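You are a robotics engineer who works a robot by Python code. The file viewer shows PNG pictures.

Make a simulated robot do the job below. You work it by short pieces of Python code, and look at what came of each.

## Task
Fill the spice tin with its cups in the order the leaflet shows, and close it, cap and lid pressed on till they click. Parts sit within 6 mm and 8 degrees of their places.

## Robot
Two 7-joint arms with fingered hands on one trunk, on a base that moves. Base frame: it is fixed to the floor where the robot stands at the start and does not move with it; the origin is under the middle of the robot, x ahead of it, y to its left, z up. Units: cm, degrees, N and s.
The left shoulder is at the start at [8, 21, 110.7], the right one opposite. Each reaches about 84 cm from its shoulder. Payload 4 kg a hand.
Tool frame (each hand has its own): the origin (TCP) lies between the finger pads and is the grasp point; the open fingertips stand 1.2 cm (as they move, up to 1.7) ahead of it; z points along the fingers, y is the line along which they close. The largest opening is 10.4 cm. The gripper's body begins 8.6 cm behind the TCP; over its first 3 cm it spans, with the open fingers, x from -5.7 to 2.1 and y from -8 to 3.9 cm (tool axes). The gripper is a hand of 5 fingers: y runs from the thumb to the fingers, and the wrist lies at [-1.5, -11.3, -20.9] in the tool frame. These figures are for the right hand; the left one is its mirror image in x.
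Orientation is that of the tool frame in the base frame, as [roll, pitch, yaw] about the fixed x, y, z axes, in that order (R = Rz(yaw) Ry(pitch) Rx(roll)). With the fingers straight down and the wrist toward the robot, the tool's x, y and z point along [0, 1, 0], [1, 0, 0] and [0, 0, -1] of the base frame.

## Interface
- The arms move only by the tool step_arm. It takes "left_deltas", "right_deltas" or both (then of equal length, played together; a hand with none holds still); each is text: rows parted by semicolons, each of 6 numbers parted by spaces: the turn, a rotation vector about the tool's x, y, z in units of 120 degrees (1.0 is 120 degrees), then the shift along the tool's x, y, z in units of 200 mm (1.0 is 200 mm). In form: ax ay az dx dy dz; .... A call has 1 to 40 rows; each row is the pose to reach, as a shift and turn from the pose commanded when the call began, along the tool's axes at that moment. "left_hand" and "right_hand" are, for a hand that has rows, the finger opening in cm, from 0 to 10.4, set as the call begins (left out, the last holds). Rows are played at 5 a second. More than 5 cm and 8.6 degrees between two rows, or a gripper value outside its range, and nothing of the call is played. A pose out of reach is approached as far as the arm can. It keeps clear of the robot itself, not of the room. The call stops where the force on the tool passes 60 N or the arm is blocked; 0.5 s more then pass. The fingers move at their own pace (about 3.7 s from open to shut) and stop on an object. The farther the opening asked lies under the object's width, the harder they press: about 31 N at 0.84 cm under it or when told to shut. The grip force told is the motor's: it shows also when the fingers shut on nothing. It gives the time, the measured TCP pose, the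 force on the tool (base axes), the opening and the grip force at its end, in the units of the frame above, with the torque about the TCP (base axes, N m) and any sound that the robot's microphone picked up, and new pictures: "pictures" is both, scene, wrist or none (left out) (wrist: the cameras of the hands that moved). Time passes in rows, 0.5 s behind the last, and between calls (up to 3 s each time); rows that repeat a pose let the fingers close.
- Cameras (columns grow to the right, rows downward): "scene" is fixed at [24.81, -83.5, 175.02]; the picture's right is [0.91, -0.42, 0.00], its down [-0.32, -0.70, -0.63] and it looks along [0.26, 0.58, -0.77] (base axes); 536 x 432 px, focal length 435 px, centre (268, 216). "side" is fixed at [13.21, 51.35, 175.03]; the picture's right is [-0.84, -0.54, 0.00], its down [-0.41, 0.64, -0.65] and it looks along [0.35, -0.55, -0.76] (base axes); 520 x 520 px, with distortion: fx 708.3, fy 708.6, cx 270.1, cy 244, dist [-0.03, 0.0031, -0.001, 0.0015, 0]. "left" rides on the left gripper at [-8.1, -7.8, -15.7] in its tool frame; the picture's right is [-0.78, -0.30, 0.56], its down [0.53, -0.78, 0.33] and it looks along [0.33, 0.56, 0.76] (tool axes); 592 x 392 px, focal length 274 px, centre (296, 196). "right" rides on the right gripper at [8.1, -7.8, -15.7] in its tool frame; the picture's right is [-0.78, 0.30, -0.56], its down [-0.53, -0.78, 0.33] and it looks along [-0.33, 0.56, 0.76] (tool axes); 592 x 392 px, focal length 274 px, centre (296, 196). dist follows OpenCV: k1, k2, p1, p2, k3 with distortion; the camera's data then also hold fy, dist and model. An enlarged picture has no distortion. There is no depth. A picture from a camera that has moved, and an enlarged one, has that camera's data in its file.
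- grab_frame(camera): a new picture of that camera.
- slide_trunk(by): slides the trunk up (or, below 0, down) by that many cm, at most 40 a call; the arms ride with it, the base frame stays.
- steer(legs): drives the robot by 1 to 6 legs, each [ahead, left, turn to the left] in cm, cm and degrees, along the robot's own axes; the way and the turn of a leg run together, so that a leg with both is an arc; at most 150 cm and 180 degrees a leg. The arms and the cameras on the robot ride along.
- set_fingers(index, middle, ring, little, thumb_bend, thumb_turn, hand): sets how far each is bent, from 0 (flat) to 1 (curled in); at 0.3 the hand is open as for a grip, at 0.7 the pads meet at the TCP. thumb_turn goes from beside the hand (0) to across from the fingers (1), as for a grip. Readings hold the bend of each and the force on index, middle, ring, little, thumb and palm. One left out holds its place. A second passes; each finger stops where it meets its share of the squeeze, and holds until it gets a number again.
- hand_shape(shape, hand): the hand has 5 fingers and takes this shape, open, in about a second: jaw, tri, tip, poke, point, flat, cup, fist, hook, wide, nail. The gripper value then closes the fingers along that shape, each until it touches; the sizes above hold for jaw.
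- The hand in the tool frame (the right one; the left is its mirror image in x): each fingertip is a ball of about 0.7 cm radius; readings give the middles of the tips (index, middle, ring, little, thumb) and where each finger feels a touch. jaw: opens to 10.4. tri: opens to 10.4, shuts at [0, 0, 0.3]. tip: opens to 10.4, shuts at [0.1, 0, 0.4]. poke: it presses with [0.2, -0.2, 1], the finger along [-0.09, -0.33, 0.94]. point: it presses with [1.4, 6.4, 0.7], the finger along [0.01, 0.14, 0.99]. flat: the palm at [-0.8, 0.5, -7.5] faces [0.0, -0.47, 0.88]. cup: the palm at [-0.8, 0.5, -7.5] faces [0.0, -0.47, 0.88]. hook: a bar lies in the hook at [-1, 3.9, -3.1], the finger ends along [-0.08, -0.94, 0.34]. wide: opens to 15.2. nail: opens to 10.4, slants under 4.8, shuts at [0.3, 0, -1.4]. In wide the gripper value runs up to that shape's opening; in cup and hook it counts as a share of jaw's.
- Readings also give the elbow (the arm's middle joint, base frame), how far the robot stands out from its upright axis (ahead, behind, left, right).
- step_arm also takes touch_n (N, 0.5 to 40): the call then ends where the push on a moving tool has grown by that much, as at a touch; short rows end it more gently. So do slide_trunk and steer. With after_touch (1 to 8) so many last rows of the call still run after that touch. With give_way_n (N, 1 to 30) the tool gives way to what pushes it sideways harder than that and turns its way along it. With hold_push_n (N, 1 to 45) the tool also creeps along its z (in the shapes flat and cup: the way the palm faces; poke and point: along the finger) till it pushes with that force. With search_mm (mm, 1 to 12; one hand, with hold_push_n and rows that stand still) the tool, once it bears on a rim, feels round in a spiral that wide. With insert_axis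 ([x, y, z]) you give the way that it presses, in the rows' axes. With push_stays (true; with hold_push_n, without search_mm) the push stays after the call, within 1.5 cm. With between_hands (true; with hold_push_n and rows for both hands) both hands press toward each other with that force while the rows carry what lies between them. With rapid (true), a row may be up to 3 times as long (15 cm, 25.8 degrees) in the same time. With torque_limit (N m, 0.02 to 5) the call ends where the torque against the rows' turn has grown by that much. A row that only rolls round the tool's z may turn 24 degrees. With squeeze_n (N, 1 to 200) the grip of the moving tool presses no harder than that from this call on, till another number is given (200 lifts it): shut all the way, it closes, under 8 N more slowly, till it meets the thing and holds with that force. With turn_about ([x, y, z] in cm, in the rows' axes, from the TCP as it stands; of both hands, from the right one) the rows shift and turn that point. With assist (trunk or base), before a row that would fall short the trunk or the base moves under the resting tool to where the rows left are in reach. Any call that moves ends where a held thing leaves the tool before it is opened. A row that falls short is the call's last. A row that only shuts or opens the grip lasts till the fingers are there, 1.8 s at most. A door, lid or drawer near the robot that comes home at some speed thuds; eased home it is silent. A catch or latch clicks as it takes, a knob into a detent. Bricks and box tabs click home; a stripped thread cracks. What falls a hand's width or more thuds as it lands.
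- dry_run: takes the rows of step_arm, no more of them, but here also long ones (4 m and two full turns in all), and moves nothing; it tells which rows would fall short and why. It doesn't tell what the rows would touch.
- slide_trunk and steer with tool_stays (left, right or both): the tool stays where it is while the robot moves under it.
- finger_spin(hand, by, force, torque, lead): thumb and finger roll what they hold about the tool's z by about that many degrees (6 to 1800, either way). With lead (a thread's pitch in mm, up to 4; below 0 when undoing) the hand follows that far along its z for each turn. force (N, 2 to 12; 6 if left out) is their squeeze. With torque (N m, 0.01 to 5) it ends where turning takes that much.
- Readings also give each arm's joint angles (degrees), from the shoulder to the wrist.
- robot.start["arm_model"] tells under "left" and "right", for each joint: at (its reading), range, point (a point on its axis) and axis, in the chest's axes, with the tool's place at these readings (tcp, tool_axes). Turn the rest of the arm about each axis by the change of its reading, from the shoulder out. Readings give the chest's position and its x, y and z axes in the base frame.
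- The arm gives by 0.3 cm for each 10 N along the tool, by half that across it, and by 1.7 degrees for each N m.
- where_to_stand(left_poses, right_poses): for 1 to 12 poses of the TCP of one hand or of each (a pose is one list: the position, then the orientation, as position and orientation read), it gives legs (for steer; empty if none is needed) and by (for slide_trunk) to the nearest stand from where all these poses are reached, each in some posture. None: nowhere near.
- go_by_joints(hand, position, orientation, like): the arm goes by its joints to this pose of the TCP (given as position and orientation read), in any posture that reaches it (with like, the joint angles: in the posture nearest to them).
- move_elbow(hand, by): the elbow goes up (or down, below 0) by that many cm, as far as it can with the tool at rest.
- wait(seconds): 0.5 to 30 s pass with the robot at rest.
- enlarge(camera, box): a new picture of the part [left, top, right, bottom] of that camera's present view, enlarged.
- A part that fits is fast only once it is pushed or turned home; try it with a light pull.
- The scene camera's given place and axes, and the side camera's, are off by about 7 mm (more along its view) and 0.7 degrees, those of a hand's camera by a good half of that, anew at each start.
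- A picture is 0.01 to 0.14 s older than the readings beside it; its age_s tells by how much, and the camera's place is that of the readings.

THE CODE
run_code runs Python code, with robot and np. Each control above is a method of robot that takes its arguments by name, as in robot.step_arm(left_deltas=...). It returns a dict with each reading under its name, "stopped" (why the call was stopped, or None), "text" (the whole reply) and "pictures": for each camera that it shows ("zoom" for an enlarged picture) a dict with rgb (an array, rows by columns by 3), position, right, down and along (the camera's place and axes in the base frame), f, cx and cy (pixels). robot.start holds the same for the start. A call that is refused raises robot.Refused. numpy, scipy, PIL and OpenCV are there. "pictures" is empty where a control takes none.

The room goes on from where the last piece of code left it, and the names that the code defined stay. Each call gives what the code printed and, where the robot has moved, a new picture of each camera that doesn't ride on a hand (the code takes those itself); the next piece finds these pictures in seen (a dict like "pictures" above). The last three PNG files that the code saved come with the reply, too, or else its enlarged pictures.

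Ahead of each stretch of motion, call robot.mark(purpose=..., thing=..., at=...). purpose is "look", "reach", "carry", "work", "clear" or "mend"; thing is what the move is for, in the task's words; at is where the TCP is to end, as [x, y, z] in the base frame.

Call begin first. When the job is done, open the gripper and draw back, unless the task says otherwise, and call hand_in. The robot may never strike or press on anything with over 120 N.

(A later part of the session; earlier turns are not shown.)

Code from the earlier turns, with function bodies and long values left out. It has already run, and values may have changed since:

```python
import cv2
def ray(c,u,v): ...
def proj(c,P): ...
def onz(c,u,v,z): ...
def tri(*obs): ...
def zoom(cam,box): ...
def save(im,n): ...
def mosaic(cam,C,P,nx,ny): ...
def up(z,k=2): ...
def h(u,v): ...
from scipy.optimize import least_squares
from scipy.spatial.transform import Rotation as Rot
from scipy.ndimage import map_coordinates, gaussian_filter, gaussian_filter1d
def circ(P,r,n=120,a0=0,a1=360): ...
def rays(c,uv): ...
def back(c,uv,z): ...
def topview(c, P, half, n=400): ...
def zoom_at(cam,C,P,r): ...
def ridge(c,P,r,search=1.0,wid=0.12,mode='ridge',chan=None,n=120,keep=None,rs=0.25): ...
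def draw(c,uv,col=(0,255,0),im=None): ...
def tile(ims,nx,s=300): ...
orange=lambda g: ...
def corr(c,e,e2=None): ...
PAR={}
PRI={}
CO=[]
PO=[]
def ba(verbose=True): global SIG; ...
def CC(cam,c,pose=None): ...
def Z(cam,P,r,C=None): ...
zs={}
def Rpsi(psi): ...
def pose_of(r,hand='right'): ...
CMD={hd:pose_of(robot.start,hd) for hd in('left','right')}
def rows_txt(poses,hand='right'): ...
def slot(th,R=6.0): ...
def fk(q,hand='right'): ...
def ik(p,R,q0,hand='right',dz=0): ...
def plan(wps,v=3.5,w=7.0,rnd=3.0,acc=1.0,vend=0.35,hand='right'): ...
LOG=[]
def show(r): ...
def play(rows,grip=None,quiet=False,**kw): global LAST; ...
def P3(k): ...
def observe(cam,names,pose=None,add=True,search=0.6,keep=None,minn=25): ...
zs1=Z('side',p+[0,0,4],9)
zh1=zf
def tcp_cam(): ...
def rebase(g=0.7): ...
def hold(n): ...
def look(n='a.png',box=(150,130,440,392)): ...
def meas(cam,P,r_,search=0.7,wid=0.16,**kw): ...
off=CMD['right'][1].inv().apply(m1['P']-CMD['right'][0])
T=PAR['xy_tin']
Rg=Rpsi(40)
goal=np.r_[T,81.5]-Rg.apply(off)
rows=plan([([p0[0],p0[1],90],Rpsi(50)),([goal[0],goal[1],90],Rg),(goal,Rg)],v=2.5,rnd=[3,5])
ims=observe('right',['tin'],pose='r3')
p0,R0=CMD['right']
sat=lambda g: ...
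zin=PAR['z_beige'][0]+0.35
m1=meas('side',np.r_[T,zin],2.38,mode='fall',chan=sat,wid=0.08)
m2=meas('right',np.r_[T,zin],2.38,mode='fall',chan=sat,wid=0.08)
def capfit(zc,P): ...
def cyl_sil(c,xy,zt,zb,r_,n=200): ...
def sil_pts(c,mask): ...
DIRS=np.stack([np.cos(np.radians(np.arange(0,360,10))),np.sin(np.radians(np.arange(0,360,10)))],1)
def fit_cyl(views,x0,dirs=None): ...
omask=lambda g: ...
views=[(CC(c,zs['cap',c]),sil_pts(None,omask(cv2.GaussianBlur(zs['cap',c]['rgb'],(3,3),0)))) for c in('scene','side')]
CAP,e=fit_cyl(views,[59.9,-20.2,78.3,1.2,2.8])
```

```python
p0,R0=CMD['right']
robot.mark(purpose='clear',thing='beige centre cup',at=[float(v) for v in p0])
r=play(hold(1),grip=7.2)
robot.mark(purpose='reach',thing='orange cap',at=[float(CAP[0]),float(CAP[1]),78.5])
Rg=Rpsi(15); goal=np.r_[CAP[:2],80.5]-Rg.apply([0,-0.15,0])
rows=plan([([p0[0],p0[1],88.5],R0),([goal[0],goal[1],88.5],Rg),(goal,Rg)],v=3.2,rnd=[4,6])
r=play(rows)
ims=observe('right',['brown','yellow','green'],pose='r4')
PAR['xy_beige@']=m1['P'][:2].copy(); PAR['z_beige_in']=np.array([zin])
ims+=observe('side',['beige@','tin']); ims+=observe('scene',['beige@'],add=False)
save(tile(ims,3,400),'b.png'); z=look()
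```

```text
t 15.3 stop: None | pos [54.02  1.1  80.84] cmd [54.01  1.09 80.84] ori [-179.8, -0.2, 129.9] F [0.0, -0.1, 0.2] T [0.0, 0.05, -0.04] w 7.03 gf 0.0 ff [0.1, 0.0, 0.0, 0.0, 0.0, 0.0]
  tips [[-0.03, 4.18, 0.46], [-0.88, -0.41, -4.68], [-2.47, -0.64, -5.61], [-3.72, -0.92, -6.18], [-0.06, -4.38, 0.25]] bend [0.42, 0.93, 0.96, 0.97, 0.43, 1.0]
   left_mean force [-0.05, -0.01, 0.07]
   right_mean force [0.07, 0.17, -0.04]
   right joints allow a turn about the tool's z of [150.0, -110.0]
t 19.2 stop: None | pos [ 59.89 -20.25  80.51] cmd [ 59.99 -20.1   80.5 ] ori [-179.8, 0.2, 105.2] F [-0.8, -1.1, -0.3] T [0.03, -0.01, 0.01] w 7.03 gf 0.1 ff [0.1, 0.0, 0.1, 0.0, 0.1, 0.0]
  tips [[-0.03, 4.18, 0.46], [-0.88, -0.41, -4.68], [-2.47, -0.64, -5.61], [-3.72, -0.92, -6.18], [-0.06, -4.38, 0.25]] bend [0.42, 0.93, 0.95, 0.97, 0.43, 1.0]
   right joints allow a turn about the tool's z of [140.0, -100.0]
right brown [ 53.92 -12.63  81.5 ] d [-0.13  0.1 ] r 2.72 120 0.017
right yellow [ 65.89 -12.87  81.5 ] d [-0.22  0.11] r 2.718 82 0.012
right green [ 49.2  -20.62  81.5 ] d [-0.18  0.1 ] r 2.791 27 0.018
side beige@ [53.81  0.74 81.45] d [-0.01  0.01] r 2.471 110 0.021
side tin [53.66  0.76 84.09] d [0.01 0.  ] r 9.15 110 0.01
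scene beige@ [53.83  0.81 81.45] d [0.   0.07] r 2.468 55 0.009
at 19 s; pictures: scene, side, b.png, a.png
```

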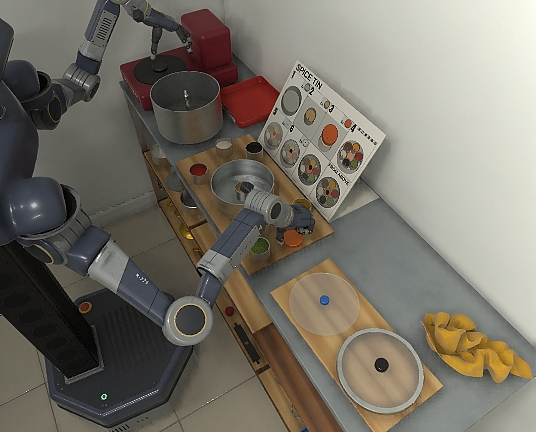

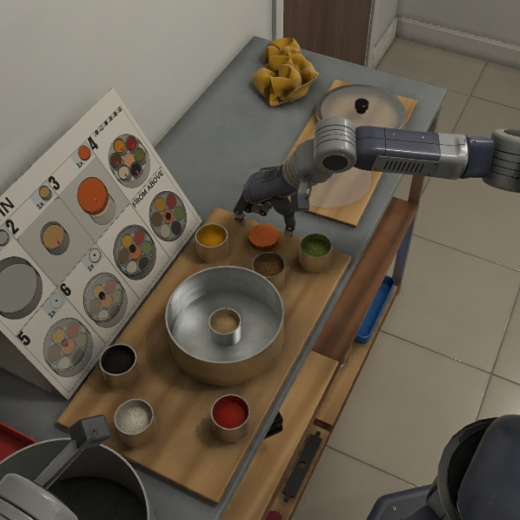

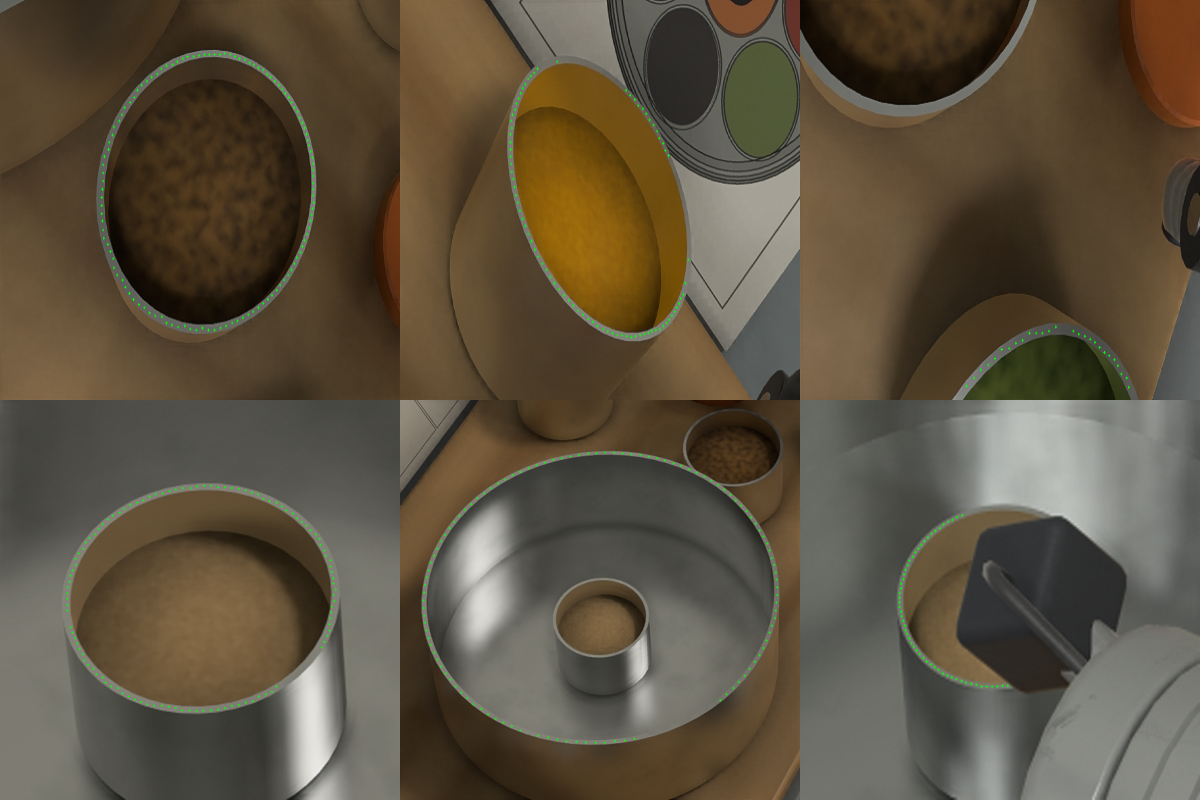

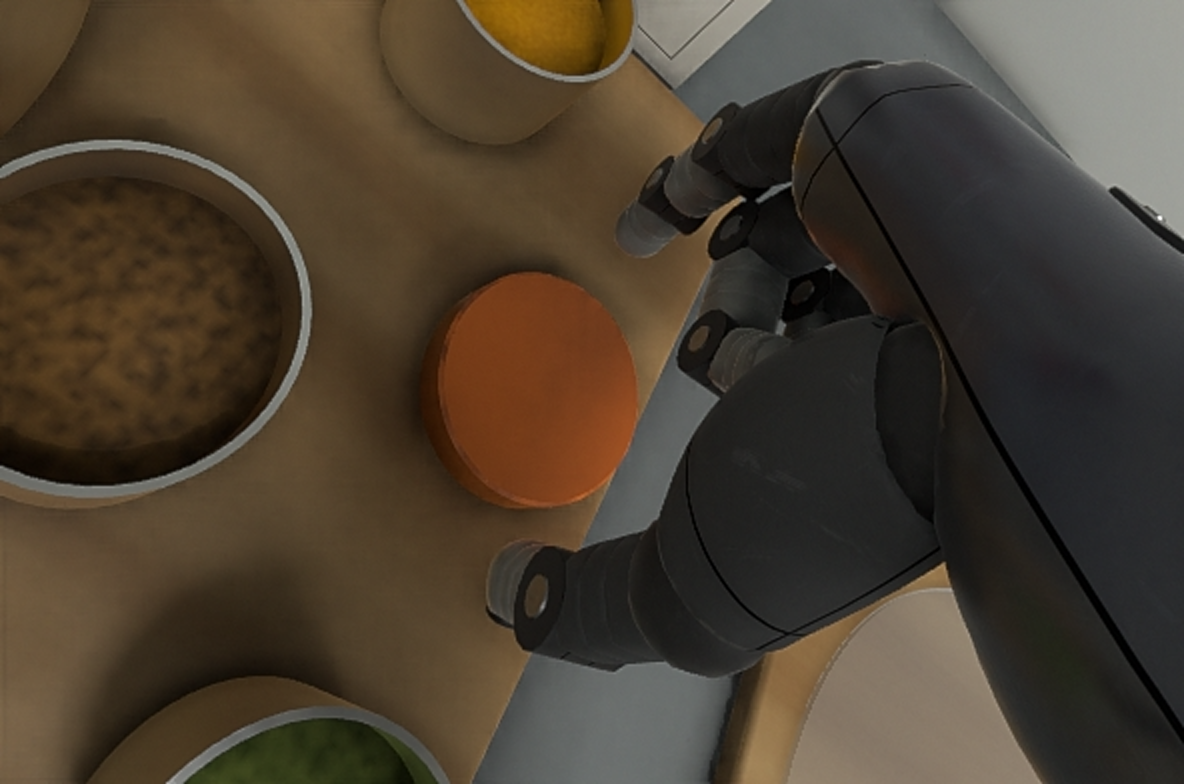

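```python
r1=LOG[0][1]; p1,R1=pose_of(r1); Q=(p1+np.array([50.07,13.81,88.48]))/2+R1.apply(r1['right_fingertips'][0])
PAR['p_tip1']=Q.copy(); PRI['p_tip1']=(Q.copy(),np.array([.08,.08,.08]))
strip=lambda z:{a:b for a,b in z.items() if a!='rgb'}
PO.append(dict(cam='right',c=strip(zh1),p='p_tip1',uv=np.array(h(507,203)),pose='r1',s=0.06))
PO.append(dict(cam='side',c=strip(zs1),p='p_tip1',uv=np.array(h(331,679)),s=0.06))
ba(['cam','xy_','z_','r_','pose','p_'])
views=[(CC(c,zs['cap',c]),sil_pts(None,omask(cv2.GaussianBlur(zs['cap',c]['rgb'],(3,3),0)))) for c in('scene','side')]
CAP,e=fit_cyl(views,CAP); print(CAP,e)
vh=(CC('right',z,'r4'),sil_pts(None,omask(cv2.GaussianBlur(z['rgb'],(3,3),0))&(np.arange(592)[None]>190)&(np.arange(392)[:,None]>100)))
print(fit_cyl(views+[vh],CAP))
rebase(0.6)
```

```text
cam_scene [-0.74 -0.37 -0.34  0.25 -0.31  0.27] +- [0.18 0.14 0.22 0.05 0.08 0.07]
cam_side [ 0.11 -0.02  0.2   0.16  0.05  0.44] +- [0.15 0.14 0.17 0.06 0.08 0.08]
cam_left [-0.12 -0.04  0.03  0.06  0.03  0.06] +- [0.14 0.12 0.17 0.15 0.17 0.15]
cam_right [-0.09 -0.47  0.47  0.22 -0.36 -0.16] +- [0.08 0.08 0.12 0.09 0.09 0.09]
xy_yellow [ 66.19 -12.8 ] +- [0.11 0.09]
xy_green [ 49.47 -20.56] +- [0.09 0.08]
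xy_brown [ 54.14 -12.56] +- [0.09 0.08]
xy_black [63.72 15.49] +- [0.11 0.08]
xy_white [55.56 21.64] +- [0.1  0.08]
xy_red [44.18 13.57] +- [0.08 0.06]
xy_beige [50.35 14.08] +- [0.09 0.07]
xy_tin [53.74  0.92] +- [0.09 0.07]
z_cup [81.53] +- [0.13]
r_cup [2.74] +- [0.01]
z_beige [81.14] +- [0.13]
r_beige [2.47] +- [0.01]
z_tin [84.12] +- [0.13]
r_tin [9.14] +- [0.02]
pose_left0 [ 0.01  0.01  0.01 -0.01  0.   -0.02] +- [0.06 0.06 0.06 0.1  0.1  0.09]
pose_right0 [-0.01  0.08  0.01  0.02  0.01  0.06] +- [0.04 0.05 0.04 0.09 0.08 0.06]
pose_r1 [-0.02  0.07 -0.12  0.02  0.04  0.01] +- [0.03 0.04 0.03 0.07 0.08 0.06]
pose_r2 [ 0.02 -0.09 -0.02 -0.03  0.01  0.01] +- [0.03 0.04 0.03 0.08 0.07 0.06]
xy_beige@ [53.93  0.85] +- [0.16 0.18]
z_beige_in [81.4] +- [0.34]
p_tip1 [52.7  17.01 88.11] +- [0.07 0.07 0.08]
pose_r3 [-0.03  0.01  0.07 -0.03 -0.02 -0.01] +- [0.03 0.03 0.03 0.08 0.08 0.08]
pose_r4 [ 0.06 -0.04  0.03  0.01 -0.02 -0.02] +- [0.04 0.04 0.03 0.08 0.07 0.06]
rms [0.14 0.21 0.33 0.2  0.13 0.15 0.21 0.2  0.18 0.25 0.38 0.39 0.38 0.38
 0.36 0.21 0.38 0.36 0.25 0.24 0.27 0.3  0.42 0.35 0.43 0.3  0.18 0.33
 0.35 0.37 0.43 0.33 0.47 0.51 0.33 0.03 0.27]
[ 59.93 -19.96  78.44   1.11   2.82] 0.0071698070877514895
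(array([ 59.93, -19.96,  78.42,   1.07,   2.83]), np.float64(0.021069301156939512))
reading [ 59.89 -20.25  80.51] by cam [ 59.86 -20.11  80.54] cmd [ 59.99 -20.1   80.5 ]
at 19 s; pictures: none, as the robot has not moved
```

```python
Rg=Rpsi(15); g=np.r_[CAP[:2],0]-Rg.apply([0,-0.15,0])
r=play([(np.r_[g[:2],z],Rg) for z in (80.0,79.5,79.05,78.75,78.55,78.45,78.42)],touch_n=3,grip=6.6)
```

```text
t 20.8 stop: None | pos [ 60.3  -19.98  78.48] cmd [ 60.07 -19.92  78.42] ori [-179.8, 0.2, 105.2] F [0.0, 0.3, -0.2] T [0.0, 0.02, 0.01] w 6.5 gf 0.1 ff [0.0, 0.1, 0.0, 0.0, 0.1, 0.0]
  tips [[-0.04, 3.99, 0.43], [-0.88, -0.41, -4.68], [-2.46, -0.7, -5.46], [-3.72, -0.92, -6.18], [0.05, -4.09, 0.32]] bend [0.44, 0.93, 0.95, 0.96, 0.45, 1.0]
   right joints allow a turn about the tool's z of [140.0, -100.0]
at 21 s; pictures: scene, side
```

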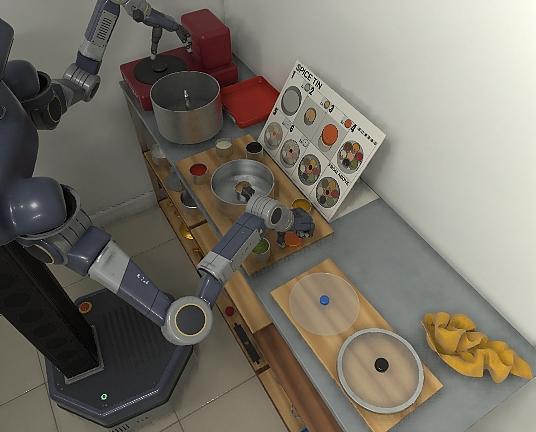

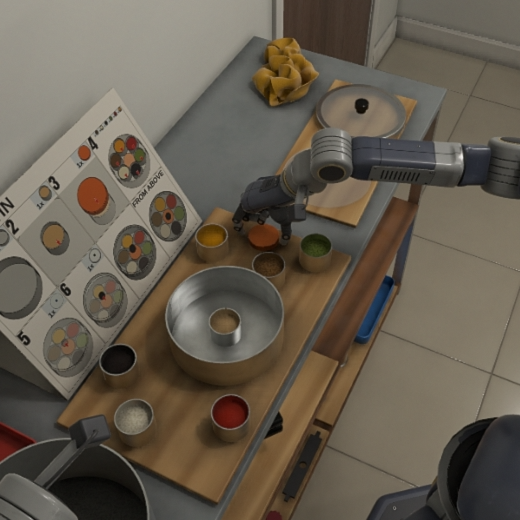

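```python
z=look(box=(220,170,400,370)); zz=Z('side',np.r_[CAP[:2],78],5.5); save(up(zz),'b.png')
# hand camera expressed in a levelled tool frame (x=tool y, y=tool x, z=up), free of pose noise
def toolcam(z):
    c=dict(z); M=np.array([[0,1,0],[1,0,0],[0,0,-1.]])
    c['position']=M@np.array([8.1,-7.8,-15.7]); c['right'],c['down'],c['along']=(M@RCT).T
    return CC('right',c)
Rs=[]
for o in CO:
    if o['cam']=='right' and o['pose'] in('right0','r1','r3','r4'):
        rd={'right0':robot.start,'r1':LOG[0][1],'r3':LOG[3][1],'r4':LOG[6][1]}[o['pose']]
        Rs.append(pose_of(rd)[1].inv()*Rot.from_matrix(np.stack([o['c']['right'],o['c']['down'],o['c']['along']],1)))
RCT=Rot.concatenate(Rs).mean().as_matrix(); print(RCT.T.round(3).tolist())
tc=toolcam(z)
for hz in(-0.1,0.0,0.1):
    Pc,rr,uv,sd=ridge(tc,np.array([-0.3,0,hz]),2.82,search=0.5,wid=0.08,mode='fall',chan=orange,rs=0.05,keep=lambda t:(t>230)|(t<40)); print(Pc,rr,len(uv),sd)
rebase(0)
```

```text
[[-0.776, 0.295, -0.557], [-0.534, -0.778, 0.332], [-0.335, 0.555, 0.761]]
[-0.21 -0.12 -0.1 ] 2.8392831170753703 44 0.01794571390170383
[-0.25 -0.07  0.  ] 2.82097292568741 44 0.01779159630729831
[-0.3  -0.01  0.1 ] 2.802261406216378 45 0.018820344125614133
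reading [ 60.3  -19.98  78.48] by cam [ 60.2  -19.86  78.34] cmd [ 60.07 -19.92  78.42]
at 21 s; pictures: a.png, b.png
```

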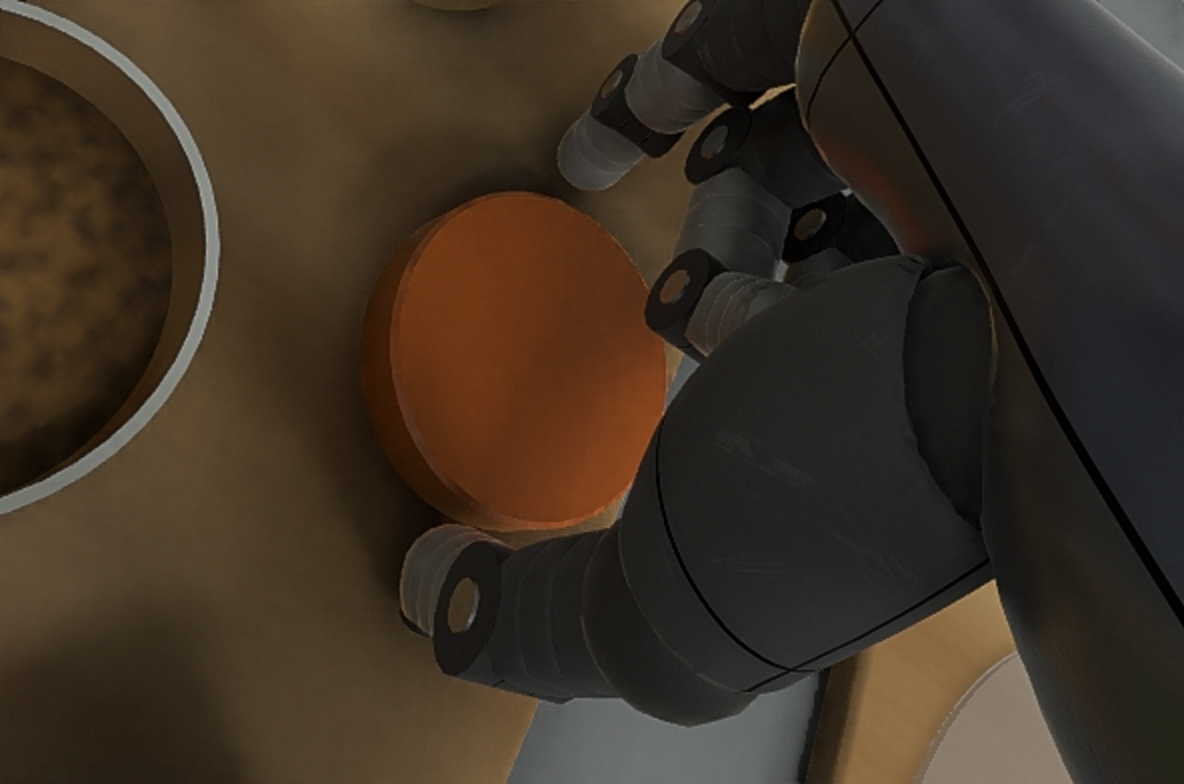

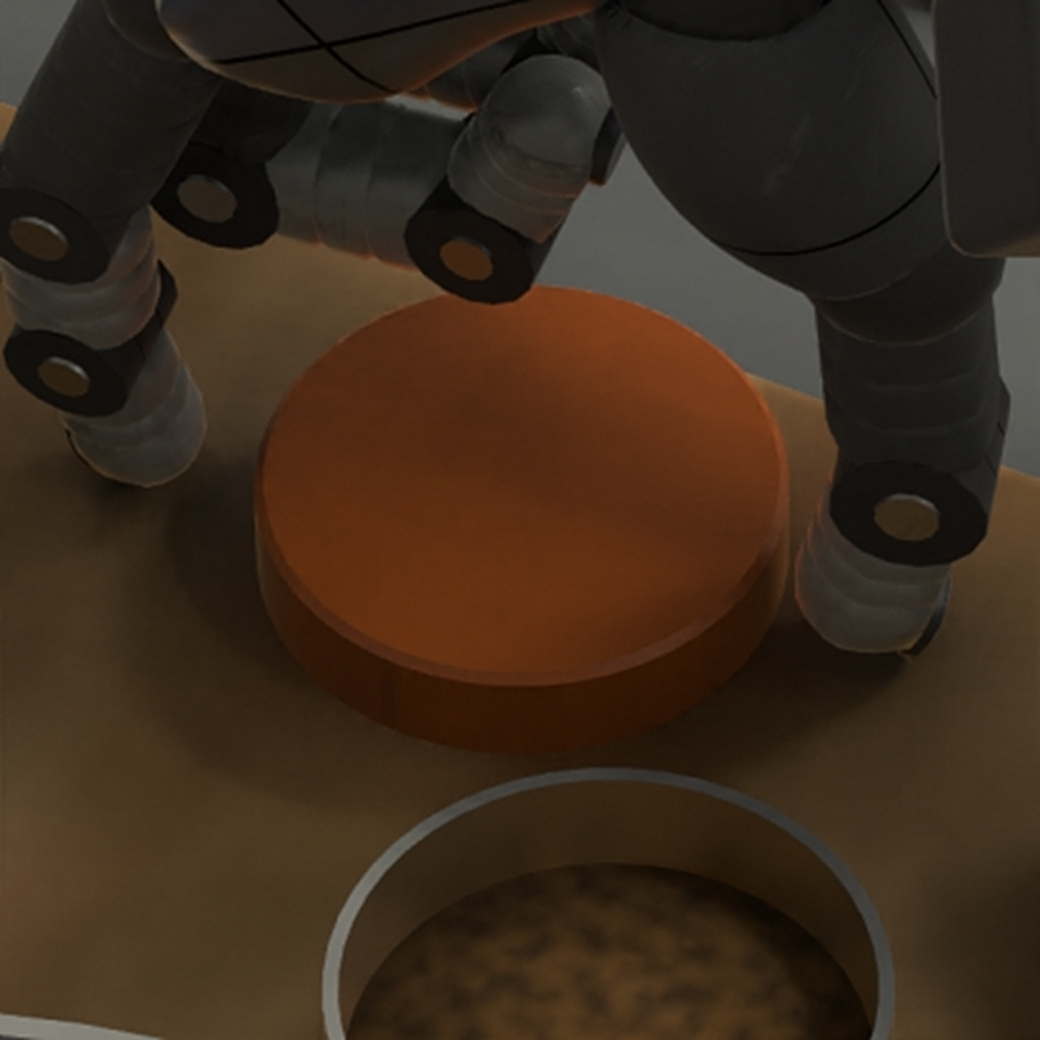

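```python
r=play(hold(1),grip=0,squeeze_n=12)
z=look(box=(220,170,400,370)); zz=Z('side',np.r_[CAP[:2],78],5.5); save(up(zz),'b.png')
tc=toolcam(z); zcap0=z
for hz in(0.0,):
    Pc,rr,uv,sd=ridge(tc,np.array([-0.3,0,hz]),2.82,search=0.5,wid=0.08,mode='fall',chan=orange,rs=0.05,keep=lambda t:(t>230)|(t<40)); print(Pc,rr,len(uv),sd)
rebase(0.5)
```

```text
t 22.3 stop: None | pos [ 60.3  -19.97  78.5 ] cmd [ 60.07 -19.92  78.42] ori [-179.8, 0.2, 105.2] F [0.9, -1.0, 0.7] T [-0.01, 0.0, 0.03] w 4.99 gf 12.6 ff [12.1, 0.0, 0.0, 0.0, 11.7, 0.0]
  tips [[-0.04, 3.18, 0.37], [-0.93, -0.4, -5.34], [-2.55, -0.84, -6.14], [-3.61, -0.72, -6.67], [-0.1, -3.27, 0.34]] bend [0.5, 0.97, 0.99, 1.0, 0.5, 1.0]
   left_mean force [0.19, -0.03, -0.15]
   right_mean force [0.0, -0.09, 0.18]
   right_touch [[0.02, 2.8, 0.41], None, None, None, [-0.02, -2.82, 0.34]]
   right joints allow a turn about the tool's z of [140.0, -100.0]
[-0.07 -0.07  0.  ] 2.824259509213734 39 0.016658007986358015
reading [ 60.3  -19.97  78.5 ] by cam [ 60.19 -19.86  78.36] cmd [ 60.07 -19.92  78.42]
at 22 s; pictures: scene, side, a.png, b.png
```

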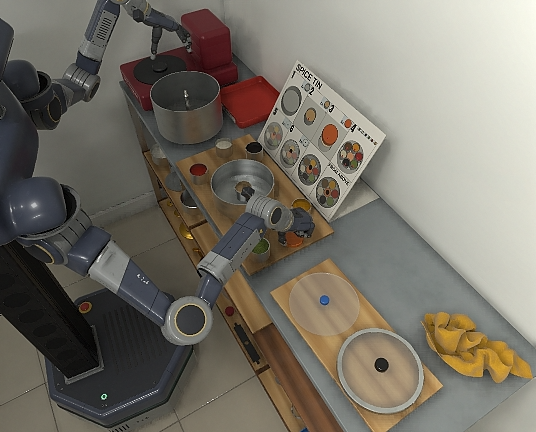

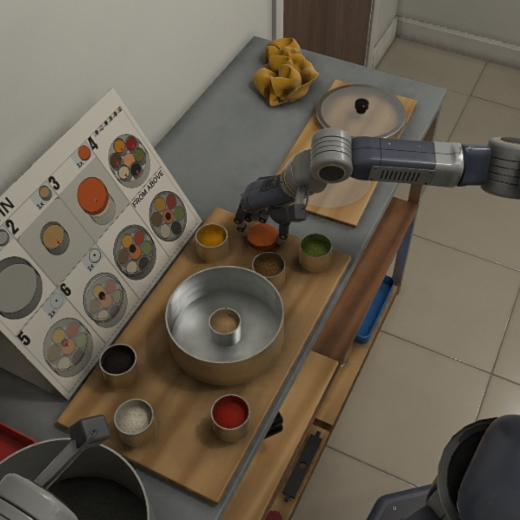

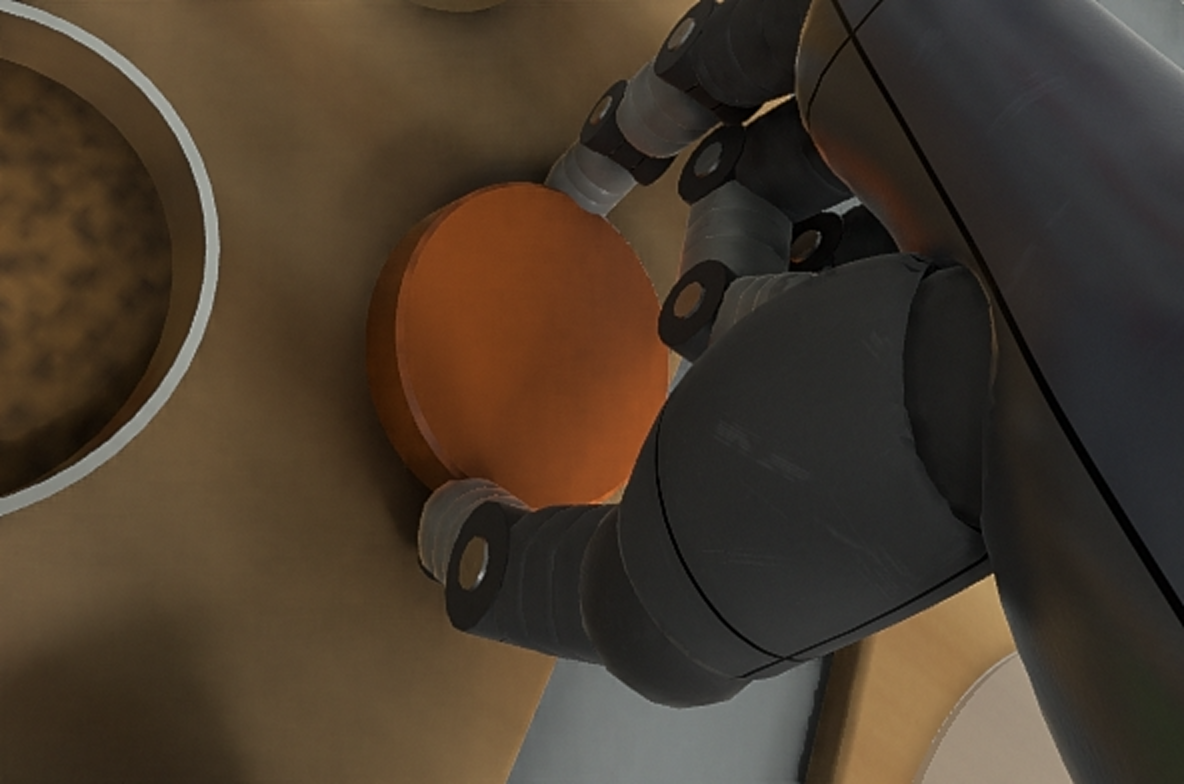

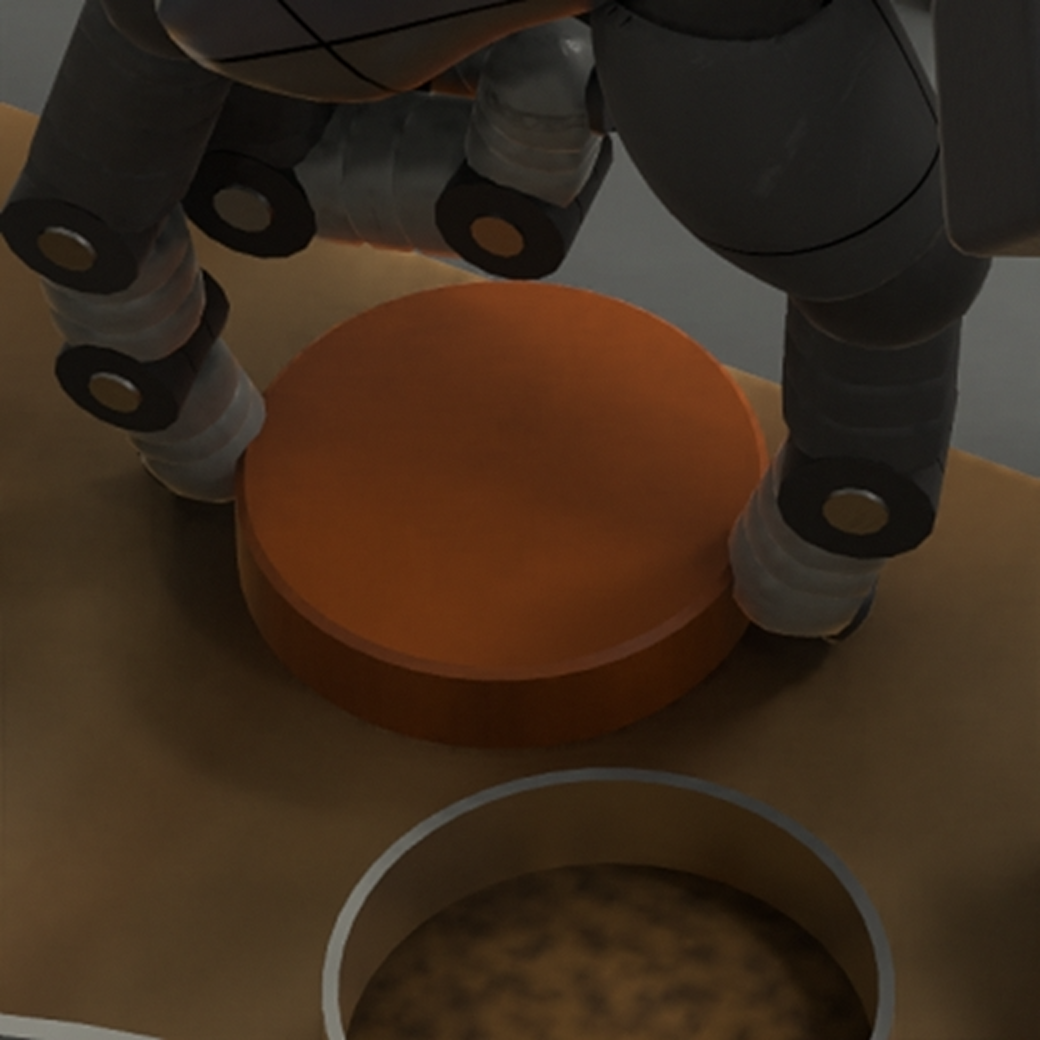

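```python
observe('scene',['beige@']); ba(['xy_beige@','z_beige','xy_tin'])
B=P3('beige@')[0]; Rg=Rpsi(30); goal=B+[0,0,1.2+0.7]-Rg.apply([-0.07,-0.07,0])
robot.mark(purpose='carry',thing='orange cap',at=[float(v) for v in goal])
p0,R0=CMD['right']
r=play(plan([([p0[0],p0[1],88],R0),([goal[0],goal[1],88],Rg),(goal,Rg)],v=2.8,rnd=[5,4]))
z=look(box=(220,170,400,370)); zz=Z('side',B,5.5); save(up(zz),'b.png'); zq=Z('scene',B,5.5); save(up(zq),'c.png')
tc=toolcam(z)
Pc,rr,uv,sd=ridge(tc,np.array([-0.1,0,0]),2.82,search=0.5,wid=0.08,mode='fall',chan=orange,rs=0.05,keep=lambda t:(t>230)|(t<40)); print(Pc,rr,len(uv),sd)
rebase(0)
```

```text
scene beige@ [53.92  1.04 81.4 ] d [-0.01  0.19] r 2.468 58 0.009
xy_tin [53.73  0.92] +- [0.09 0.07]
z_beige [81.14] +- [0.13]
xy_beige@ [53.88  0.92] +- [0.09 0.07]
z_beige_in [81.53] +- [0.13]
rms [0.14 0.21 0.33 0.2  0.12 0.15 0.19 0.2  0.18 0.25 0.38 0.39 0.38 0.39
 0.37 0.21 0.38 0.36 0.25 0.24 0.27 0.3  0.43 0.35 0.43 0.3  0.18 0.33
 0.35 0.37 0.43 0.33 0.47 0.51 0.33 0.25 0.03 0.27]
t 25.7 stop: None | pos [53.79  1.14 83.29] cmd [53.9   1.02 83.43] ori [180.0, 0.2, 119.9] F [0.0, 0.4, -0.3] T [-0.05, -0.02, 0.01] w 4.98 gf 12.3 ff [11.8, 0.1, 0.1, 0.0, 11.8, 0.0]
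  tips [[-0.04, 3.18, 0.37], [-0.95, -0.25, -5.8], [-2.57, -0.4, -6.63], [-3.68, -0.52, -7.13], [-0.1, -3.27, 0.34]] bend [0.5, 1.0, 1.0, 1.0, 0.5, 1.0]
   right_touch [[0.11, 2.77, 0.43], None, None, None, [-0.01, -2.77, 0.32]]
   right joints allow a turn about the tool's z of [140.0, -120.0]
[-0.05 -0.08  0.  ] 2.814574093331718 43 0.013287808674245527
reading [53.79  1.14 83.29] by cam [53.71  1.21 83.31] cmd [53.9   1.02 83.43]
at 26 s; pictures: scene, side, a.png, b.png, c.png
```

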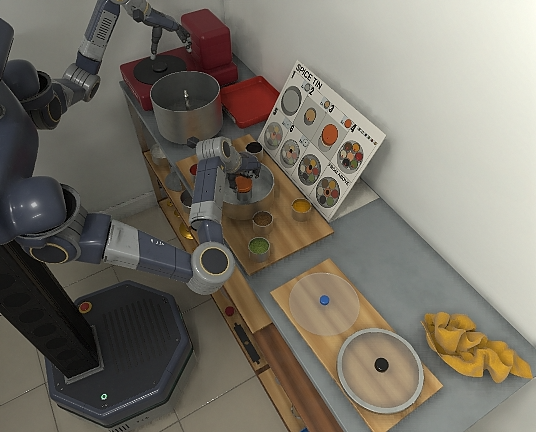

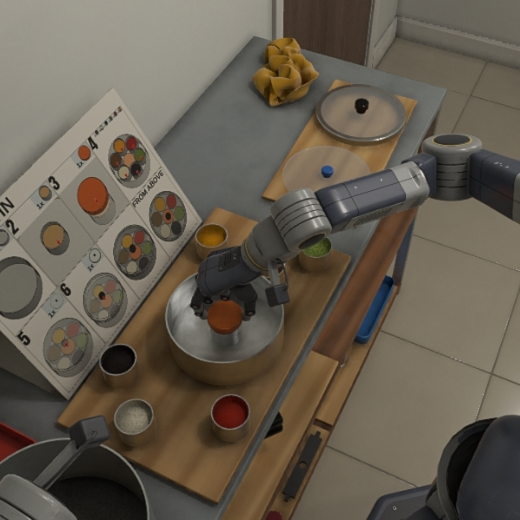

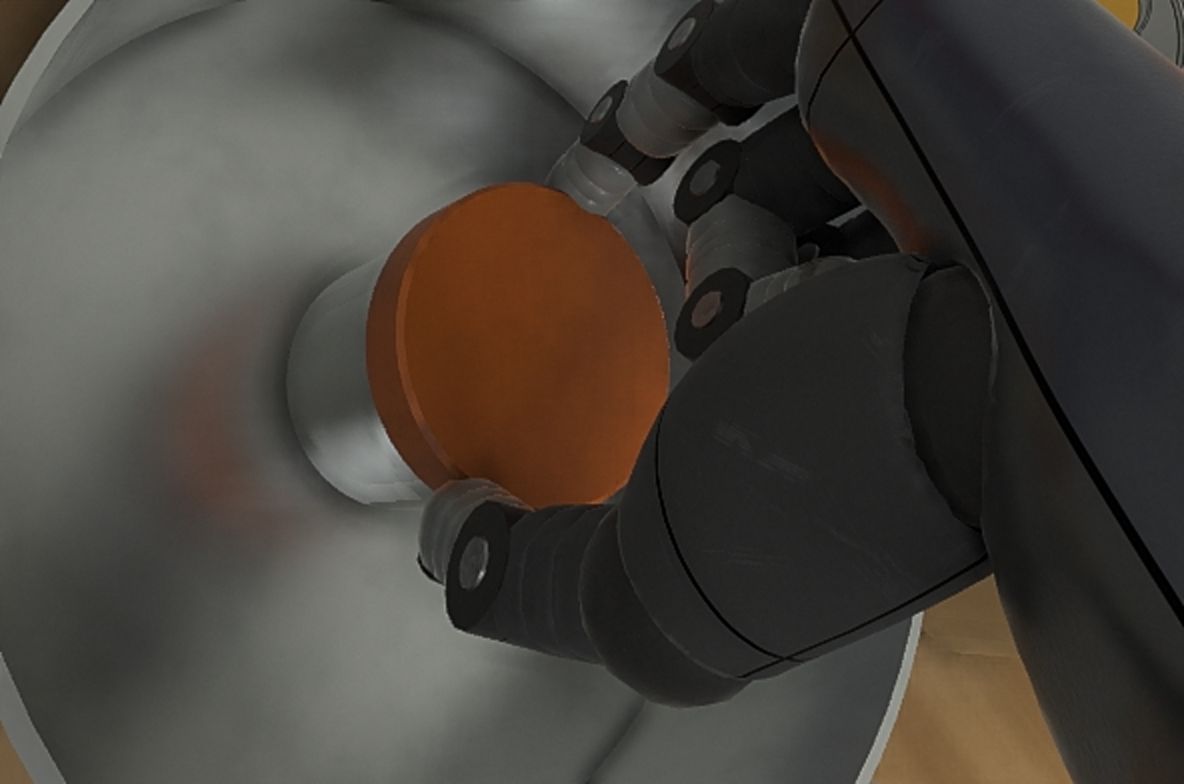

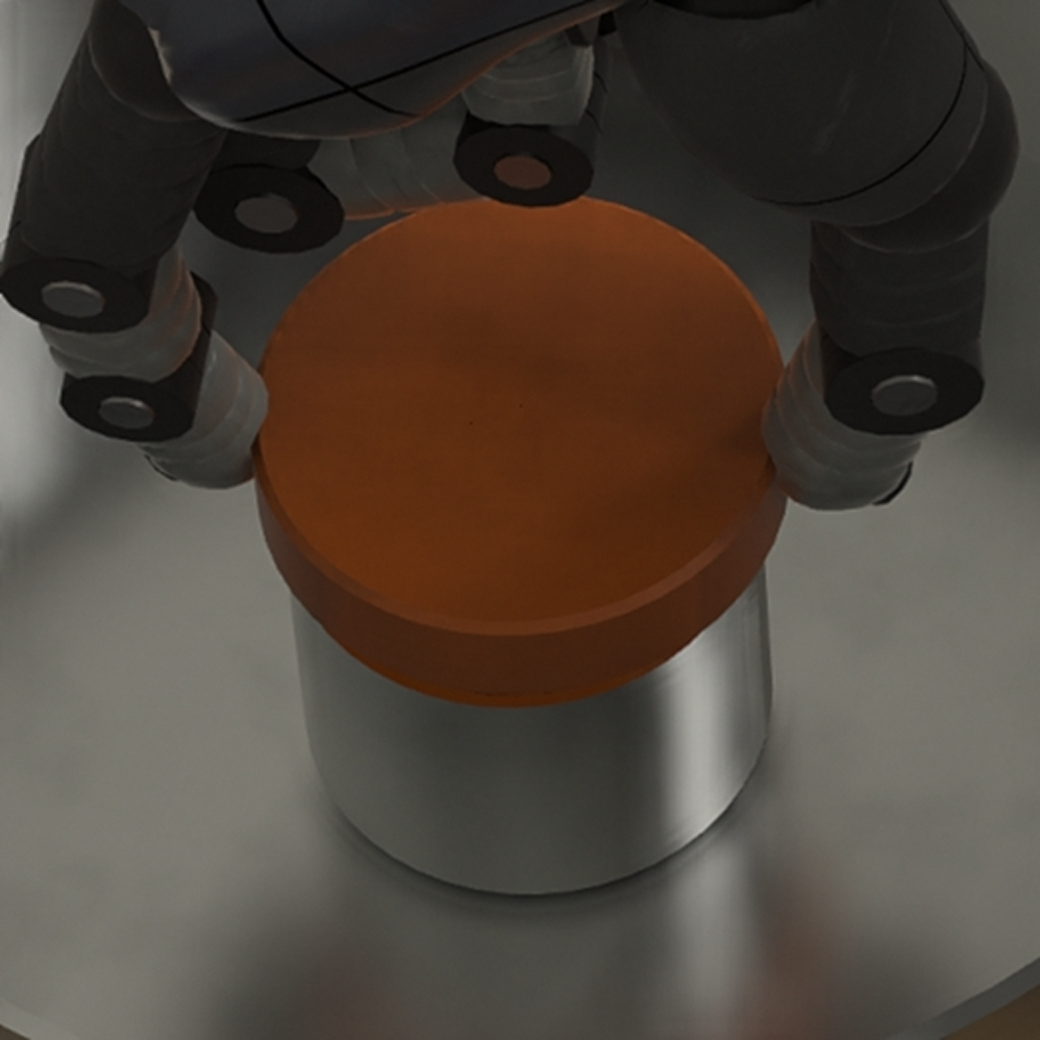

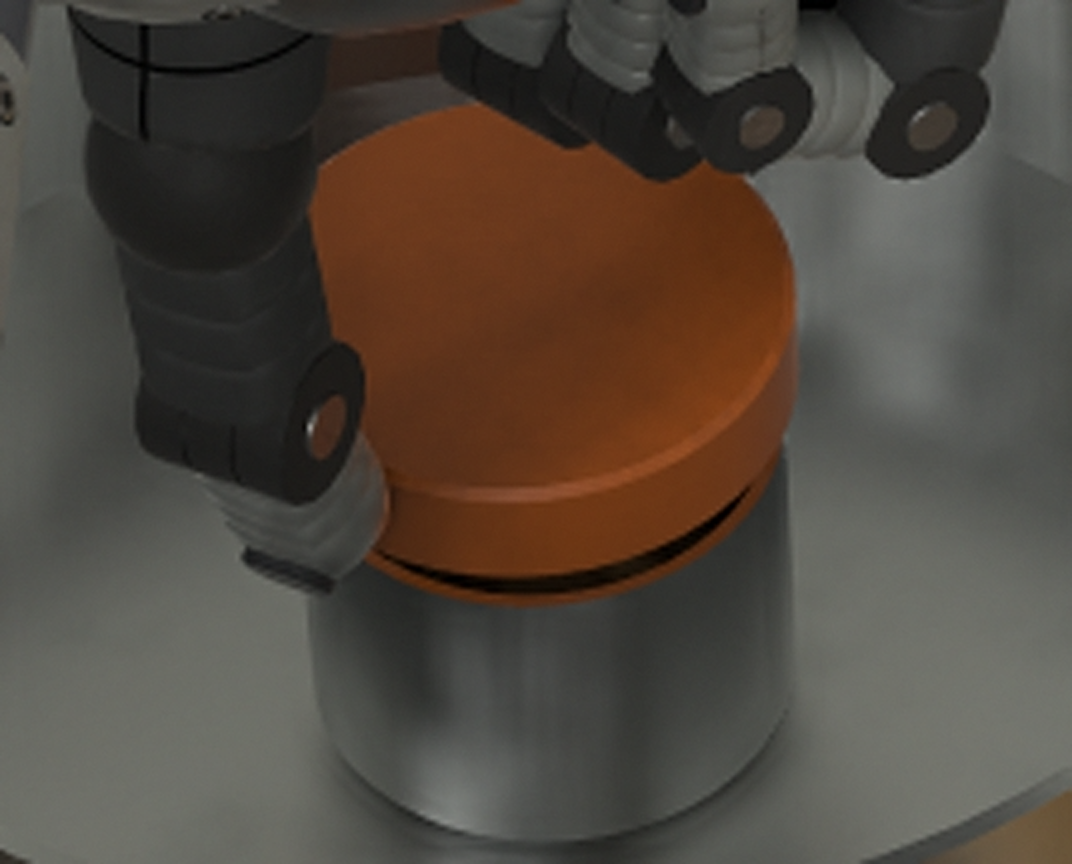

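```python
def edgepts(c,P,r_,angs,chan,mode='fall',rng=0.3):
    g=gaussian_filter(chan(c['rgb'].astype(float)),0.8); t=np.radians(angs); U=np.stack([np.cos(t),np.sin(t),0*t],-1)
    d=np.linspace(-rng,rng,121); Q=np.asarray(P)+(r_+d)[None,:,None]*U[:,None]; uv=proj(c,Q)
    s=map_coordinates(g,[uv[...,1],uv[...,0]],order=1); gr=gaussian_filter1d(s,2,axis=1,order=1)
    gr=-gr if mode=='fall' else gr if mode=='rise' else abs(gr)
    i=gr.argmax(1); return uv[np.arange(len(t)),i]
A_,B_=CC('side',zz),CC('scene',zq); Pg=np.array([53.8,1.05,83.27])
ua=edgepts(A_,Pg,2.8,np.r_[np.arange(235,282,3),np.arange(335,375,3)],sat)
ub=edgepts(B_,Pg,2.8,np.r_[np.arange(-10,20,3),np.arange(85,120,3)],sat)
def fitc(vs,x0,r_):
    f=lambda x:np.concatenate([np.linalg.norm(back(c,u,x[2]+dz)[:,:2]-x[:2],axis=1)-rr for c,u,dz,rr in vs])
    s=least_squares(f,x0,loss='cauchy',f_scale=0.02); return s.x,np.median(abs(s.fun))
ua2=np.array([h(*q) for q in[(500,694),(330,640),(720,618),(280,565)]]); ub2=np.array([h(*q) for q in[(520,578),(700,522),(620,563),(420,563)]])
Pc,e=fitc([(A_,ua,0,2.82),(B_,ub,0,2.82),(A_,ua2,-1.11,2.82),(B_,ub2,-1.11,2.82)],Pg,2.82); print(Pc,e,'cup',B,'d',B-Pc)
ims=[]
for c,u in((A_,ua),(B_,ub)):
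    im=up(c)
    for q in u*2+.5: cv2.circle(im,tuple(int(v) for v in q),2,(0,255,0),-1)
    for P_,r_,col in((Pc,2.82,(255,255,0)),(Pc-[0,0,1.11],2.82,(255,255,0)),(B,2.55,(0,255,255))):
        for q in proj(c,circ(P_,r_,60))*2+.5: cv2.circle(im,tuple(int(v) for v in q),2,col,-1)
    ims.append(im)
save(tile(ims,2,800),'a.png')
```

```text
[53.77  0.94 83.43] 0.008699515049493733 cup [53.88  0.92 81.53] d [ 0.11 -0.01 -1.89]
at 26 s; pictures: a.png
```

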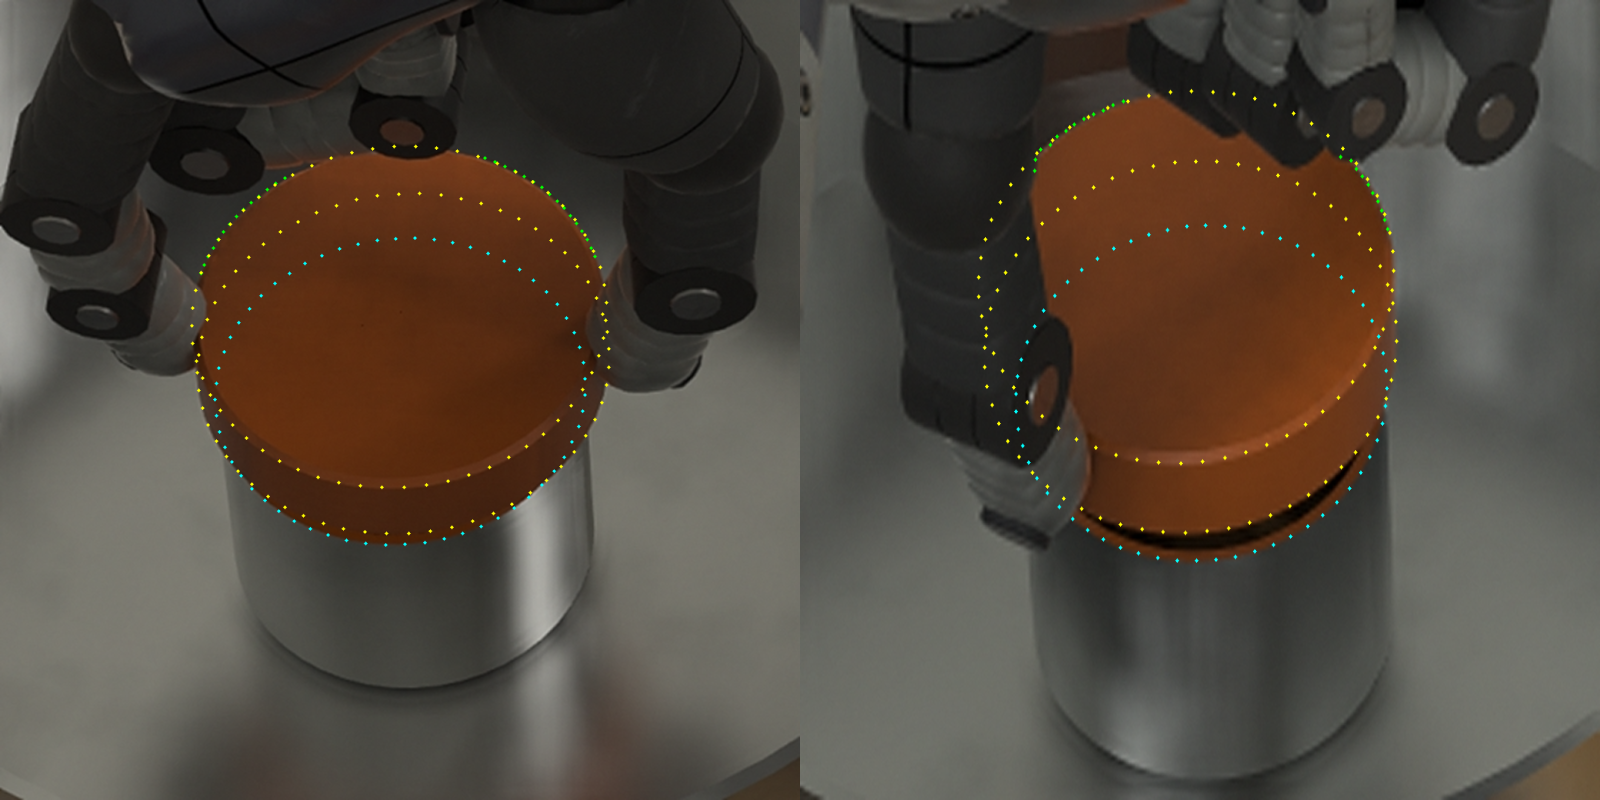

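```python
p0,R0=CMD['right']; xy=p0[:2]+[0.10,-0.01]
robot.mark(purpose='work',thing='orange cap',at=[float(xy[0]),float(xy[1]),81.6])
r=play([(np.r_[xy,z],R0) for z in (83.1,82.8,82.6,82.4,82.2,82.0,81.85,81.7,81.55,81.4,81.3)],touch_n=10)
z=look(box=(220,170,400,370)); zz=Z('side',B,5.5); save(up(zz),'b.png'); zq=Z('scene',B,5.5); save(up(zq),'c.png')
```

```text
t 28.4 stop: None | pos [54.08  1.17 81.56] cmd [54.    1.01 81.3 ] ori [179.5, 0.2, 119.9] F [-1.1, -1.0, 3.9] T [0.01, -0.04, 0.02] w 4.94 gf 12.1 ff [12.3, 0.0, 0.1, 0.0, 12.7, 0.0]
  tips [[-0.04, 3.18, 0.37], [-0.95, -0.25, -5.8], [-2.57, -0.4, -6.63], [-3.68, -0.52, -7.13], [-0.1, -3.27, 0.34]] bend [0.51, 1.0, 1.0, 1.0, 0.51, 1.0]
   right_touch [[0.0, 2.79, 0.45], None, None, None, [0.0, -2.87, 0.31]]
   right joints allow a turn about the tool's z of [140.0, -120.0]
at 28 s; pictures: scene, side, a.png, b.png, c.png
```

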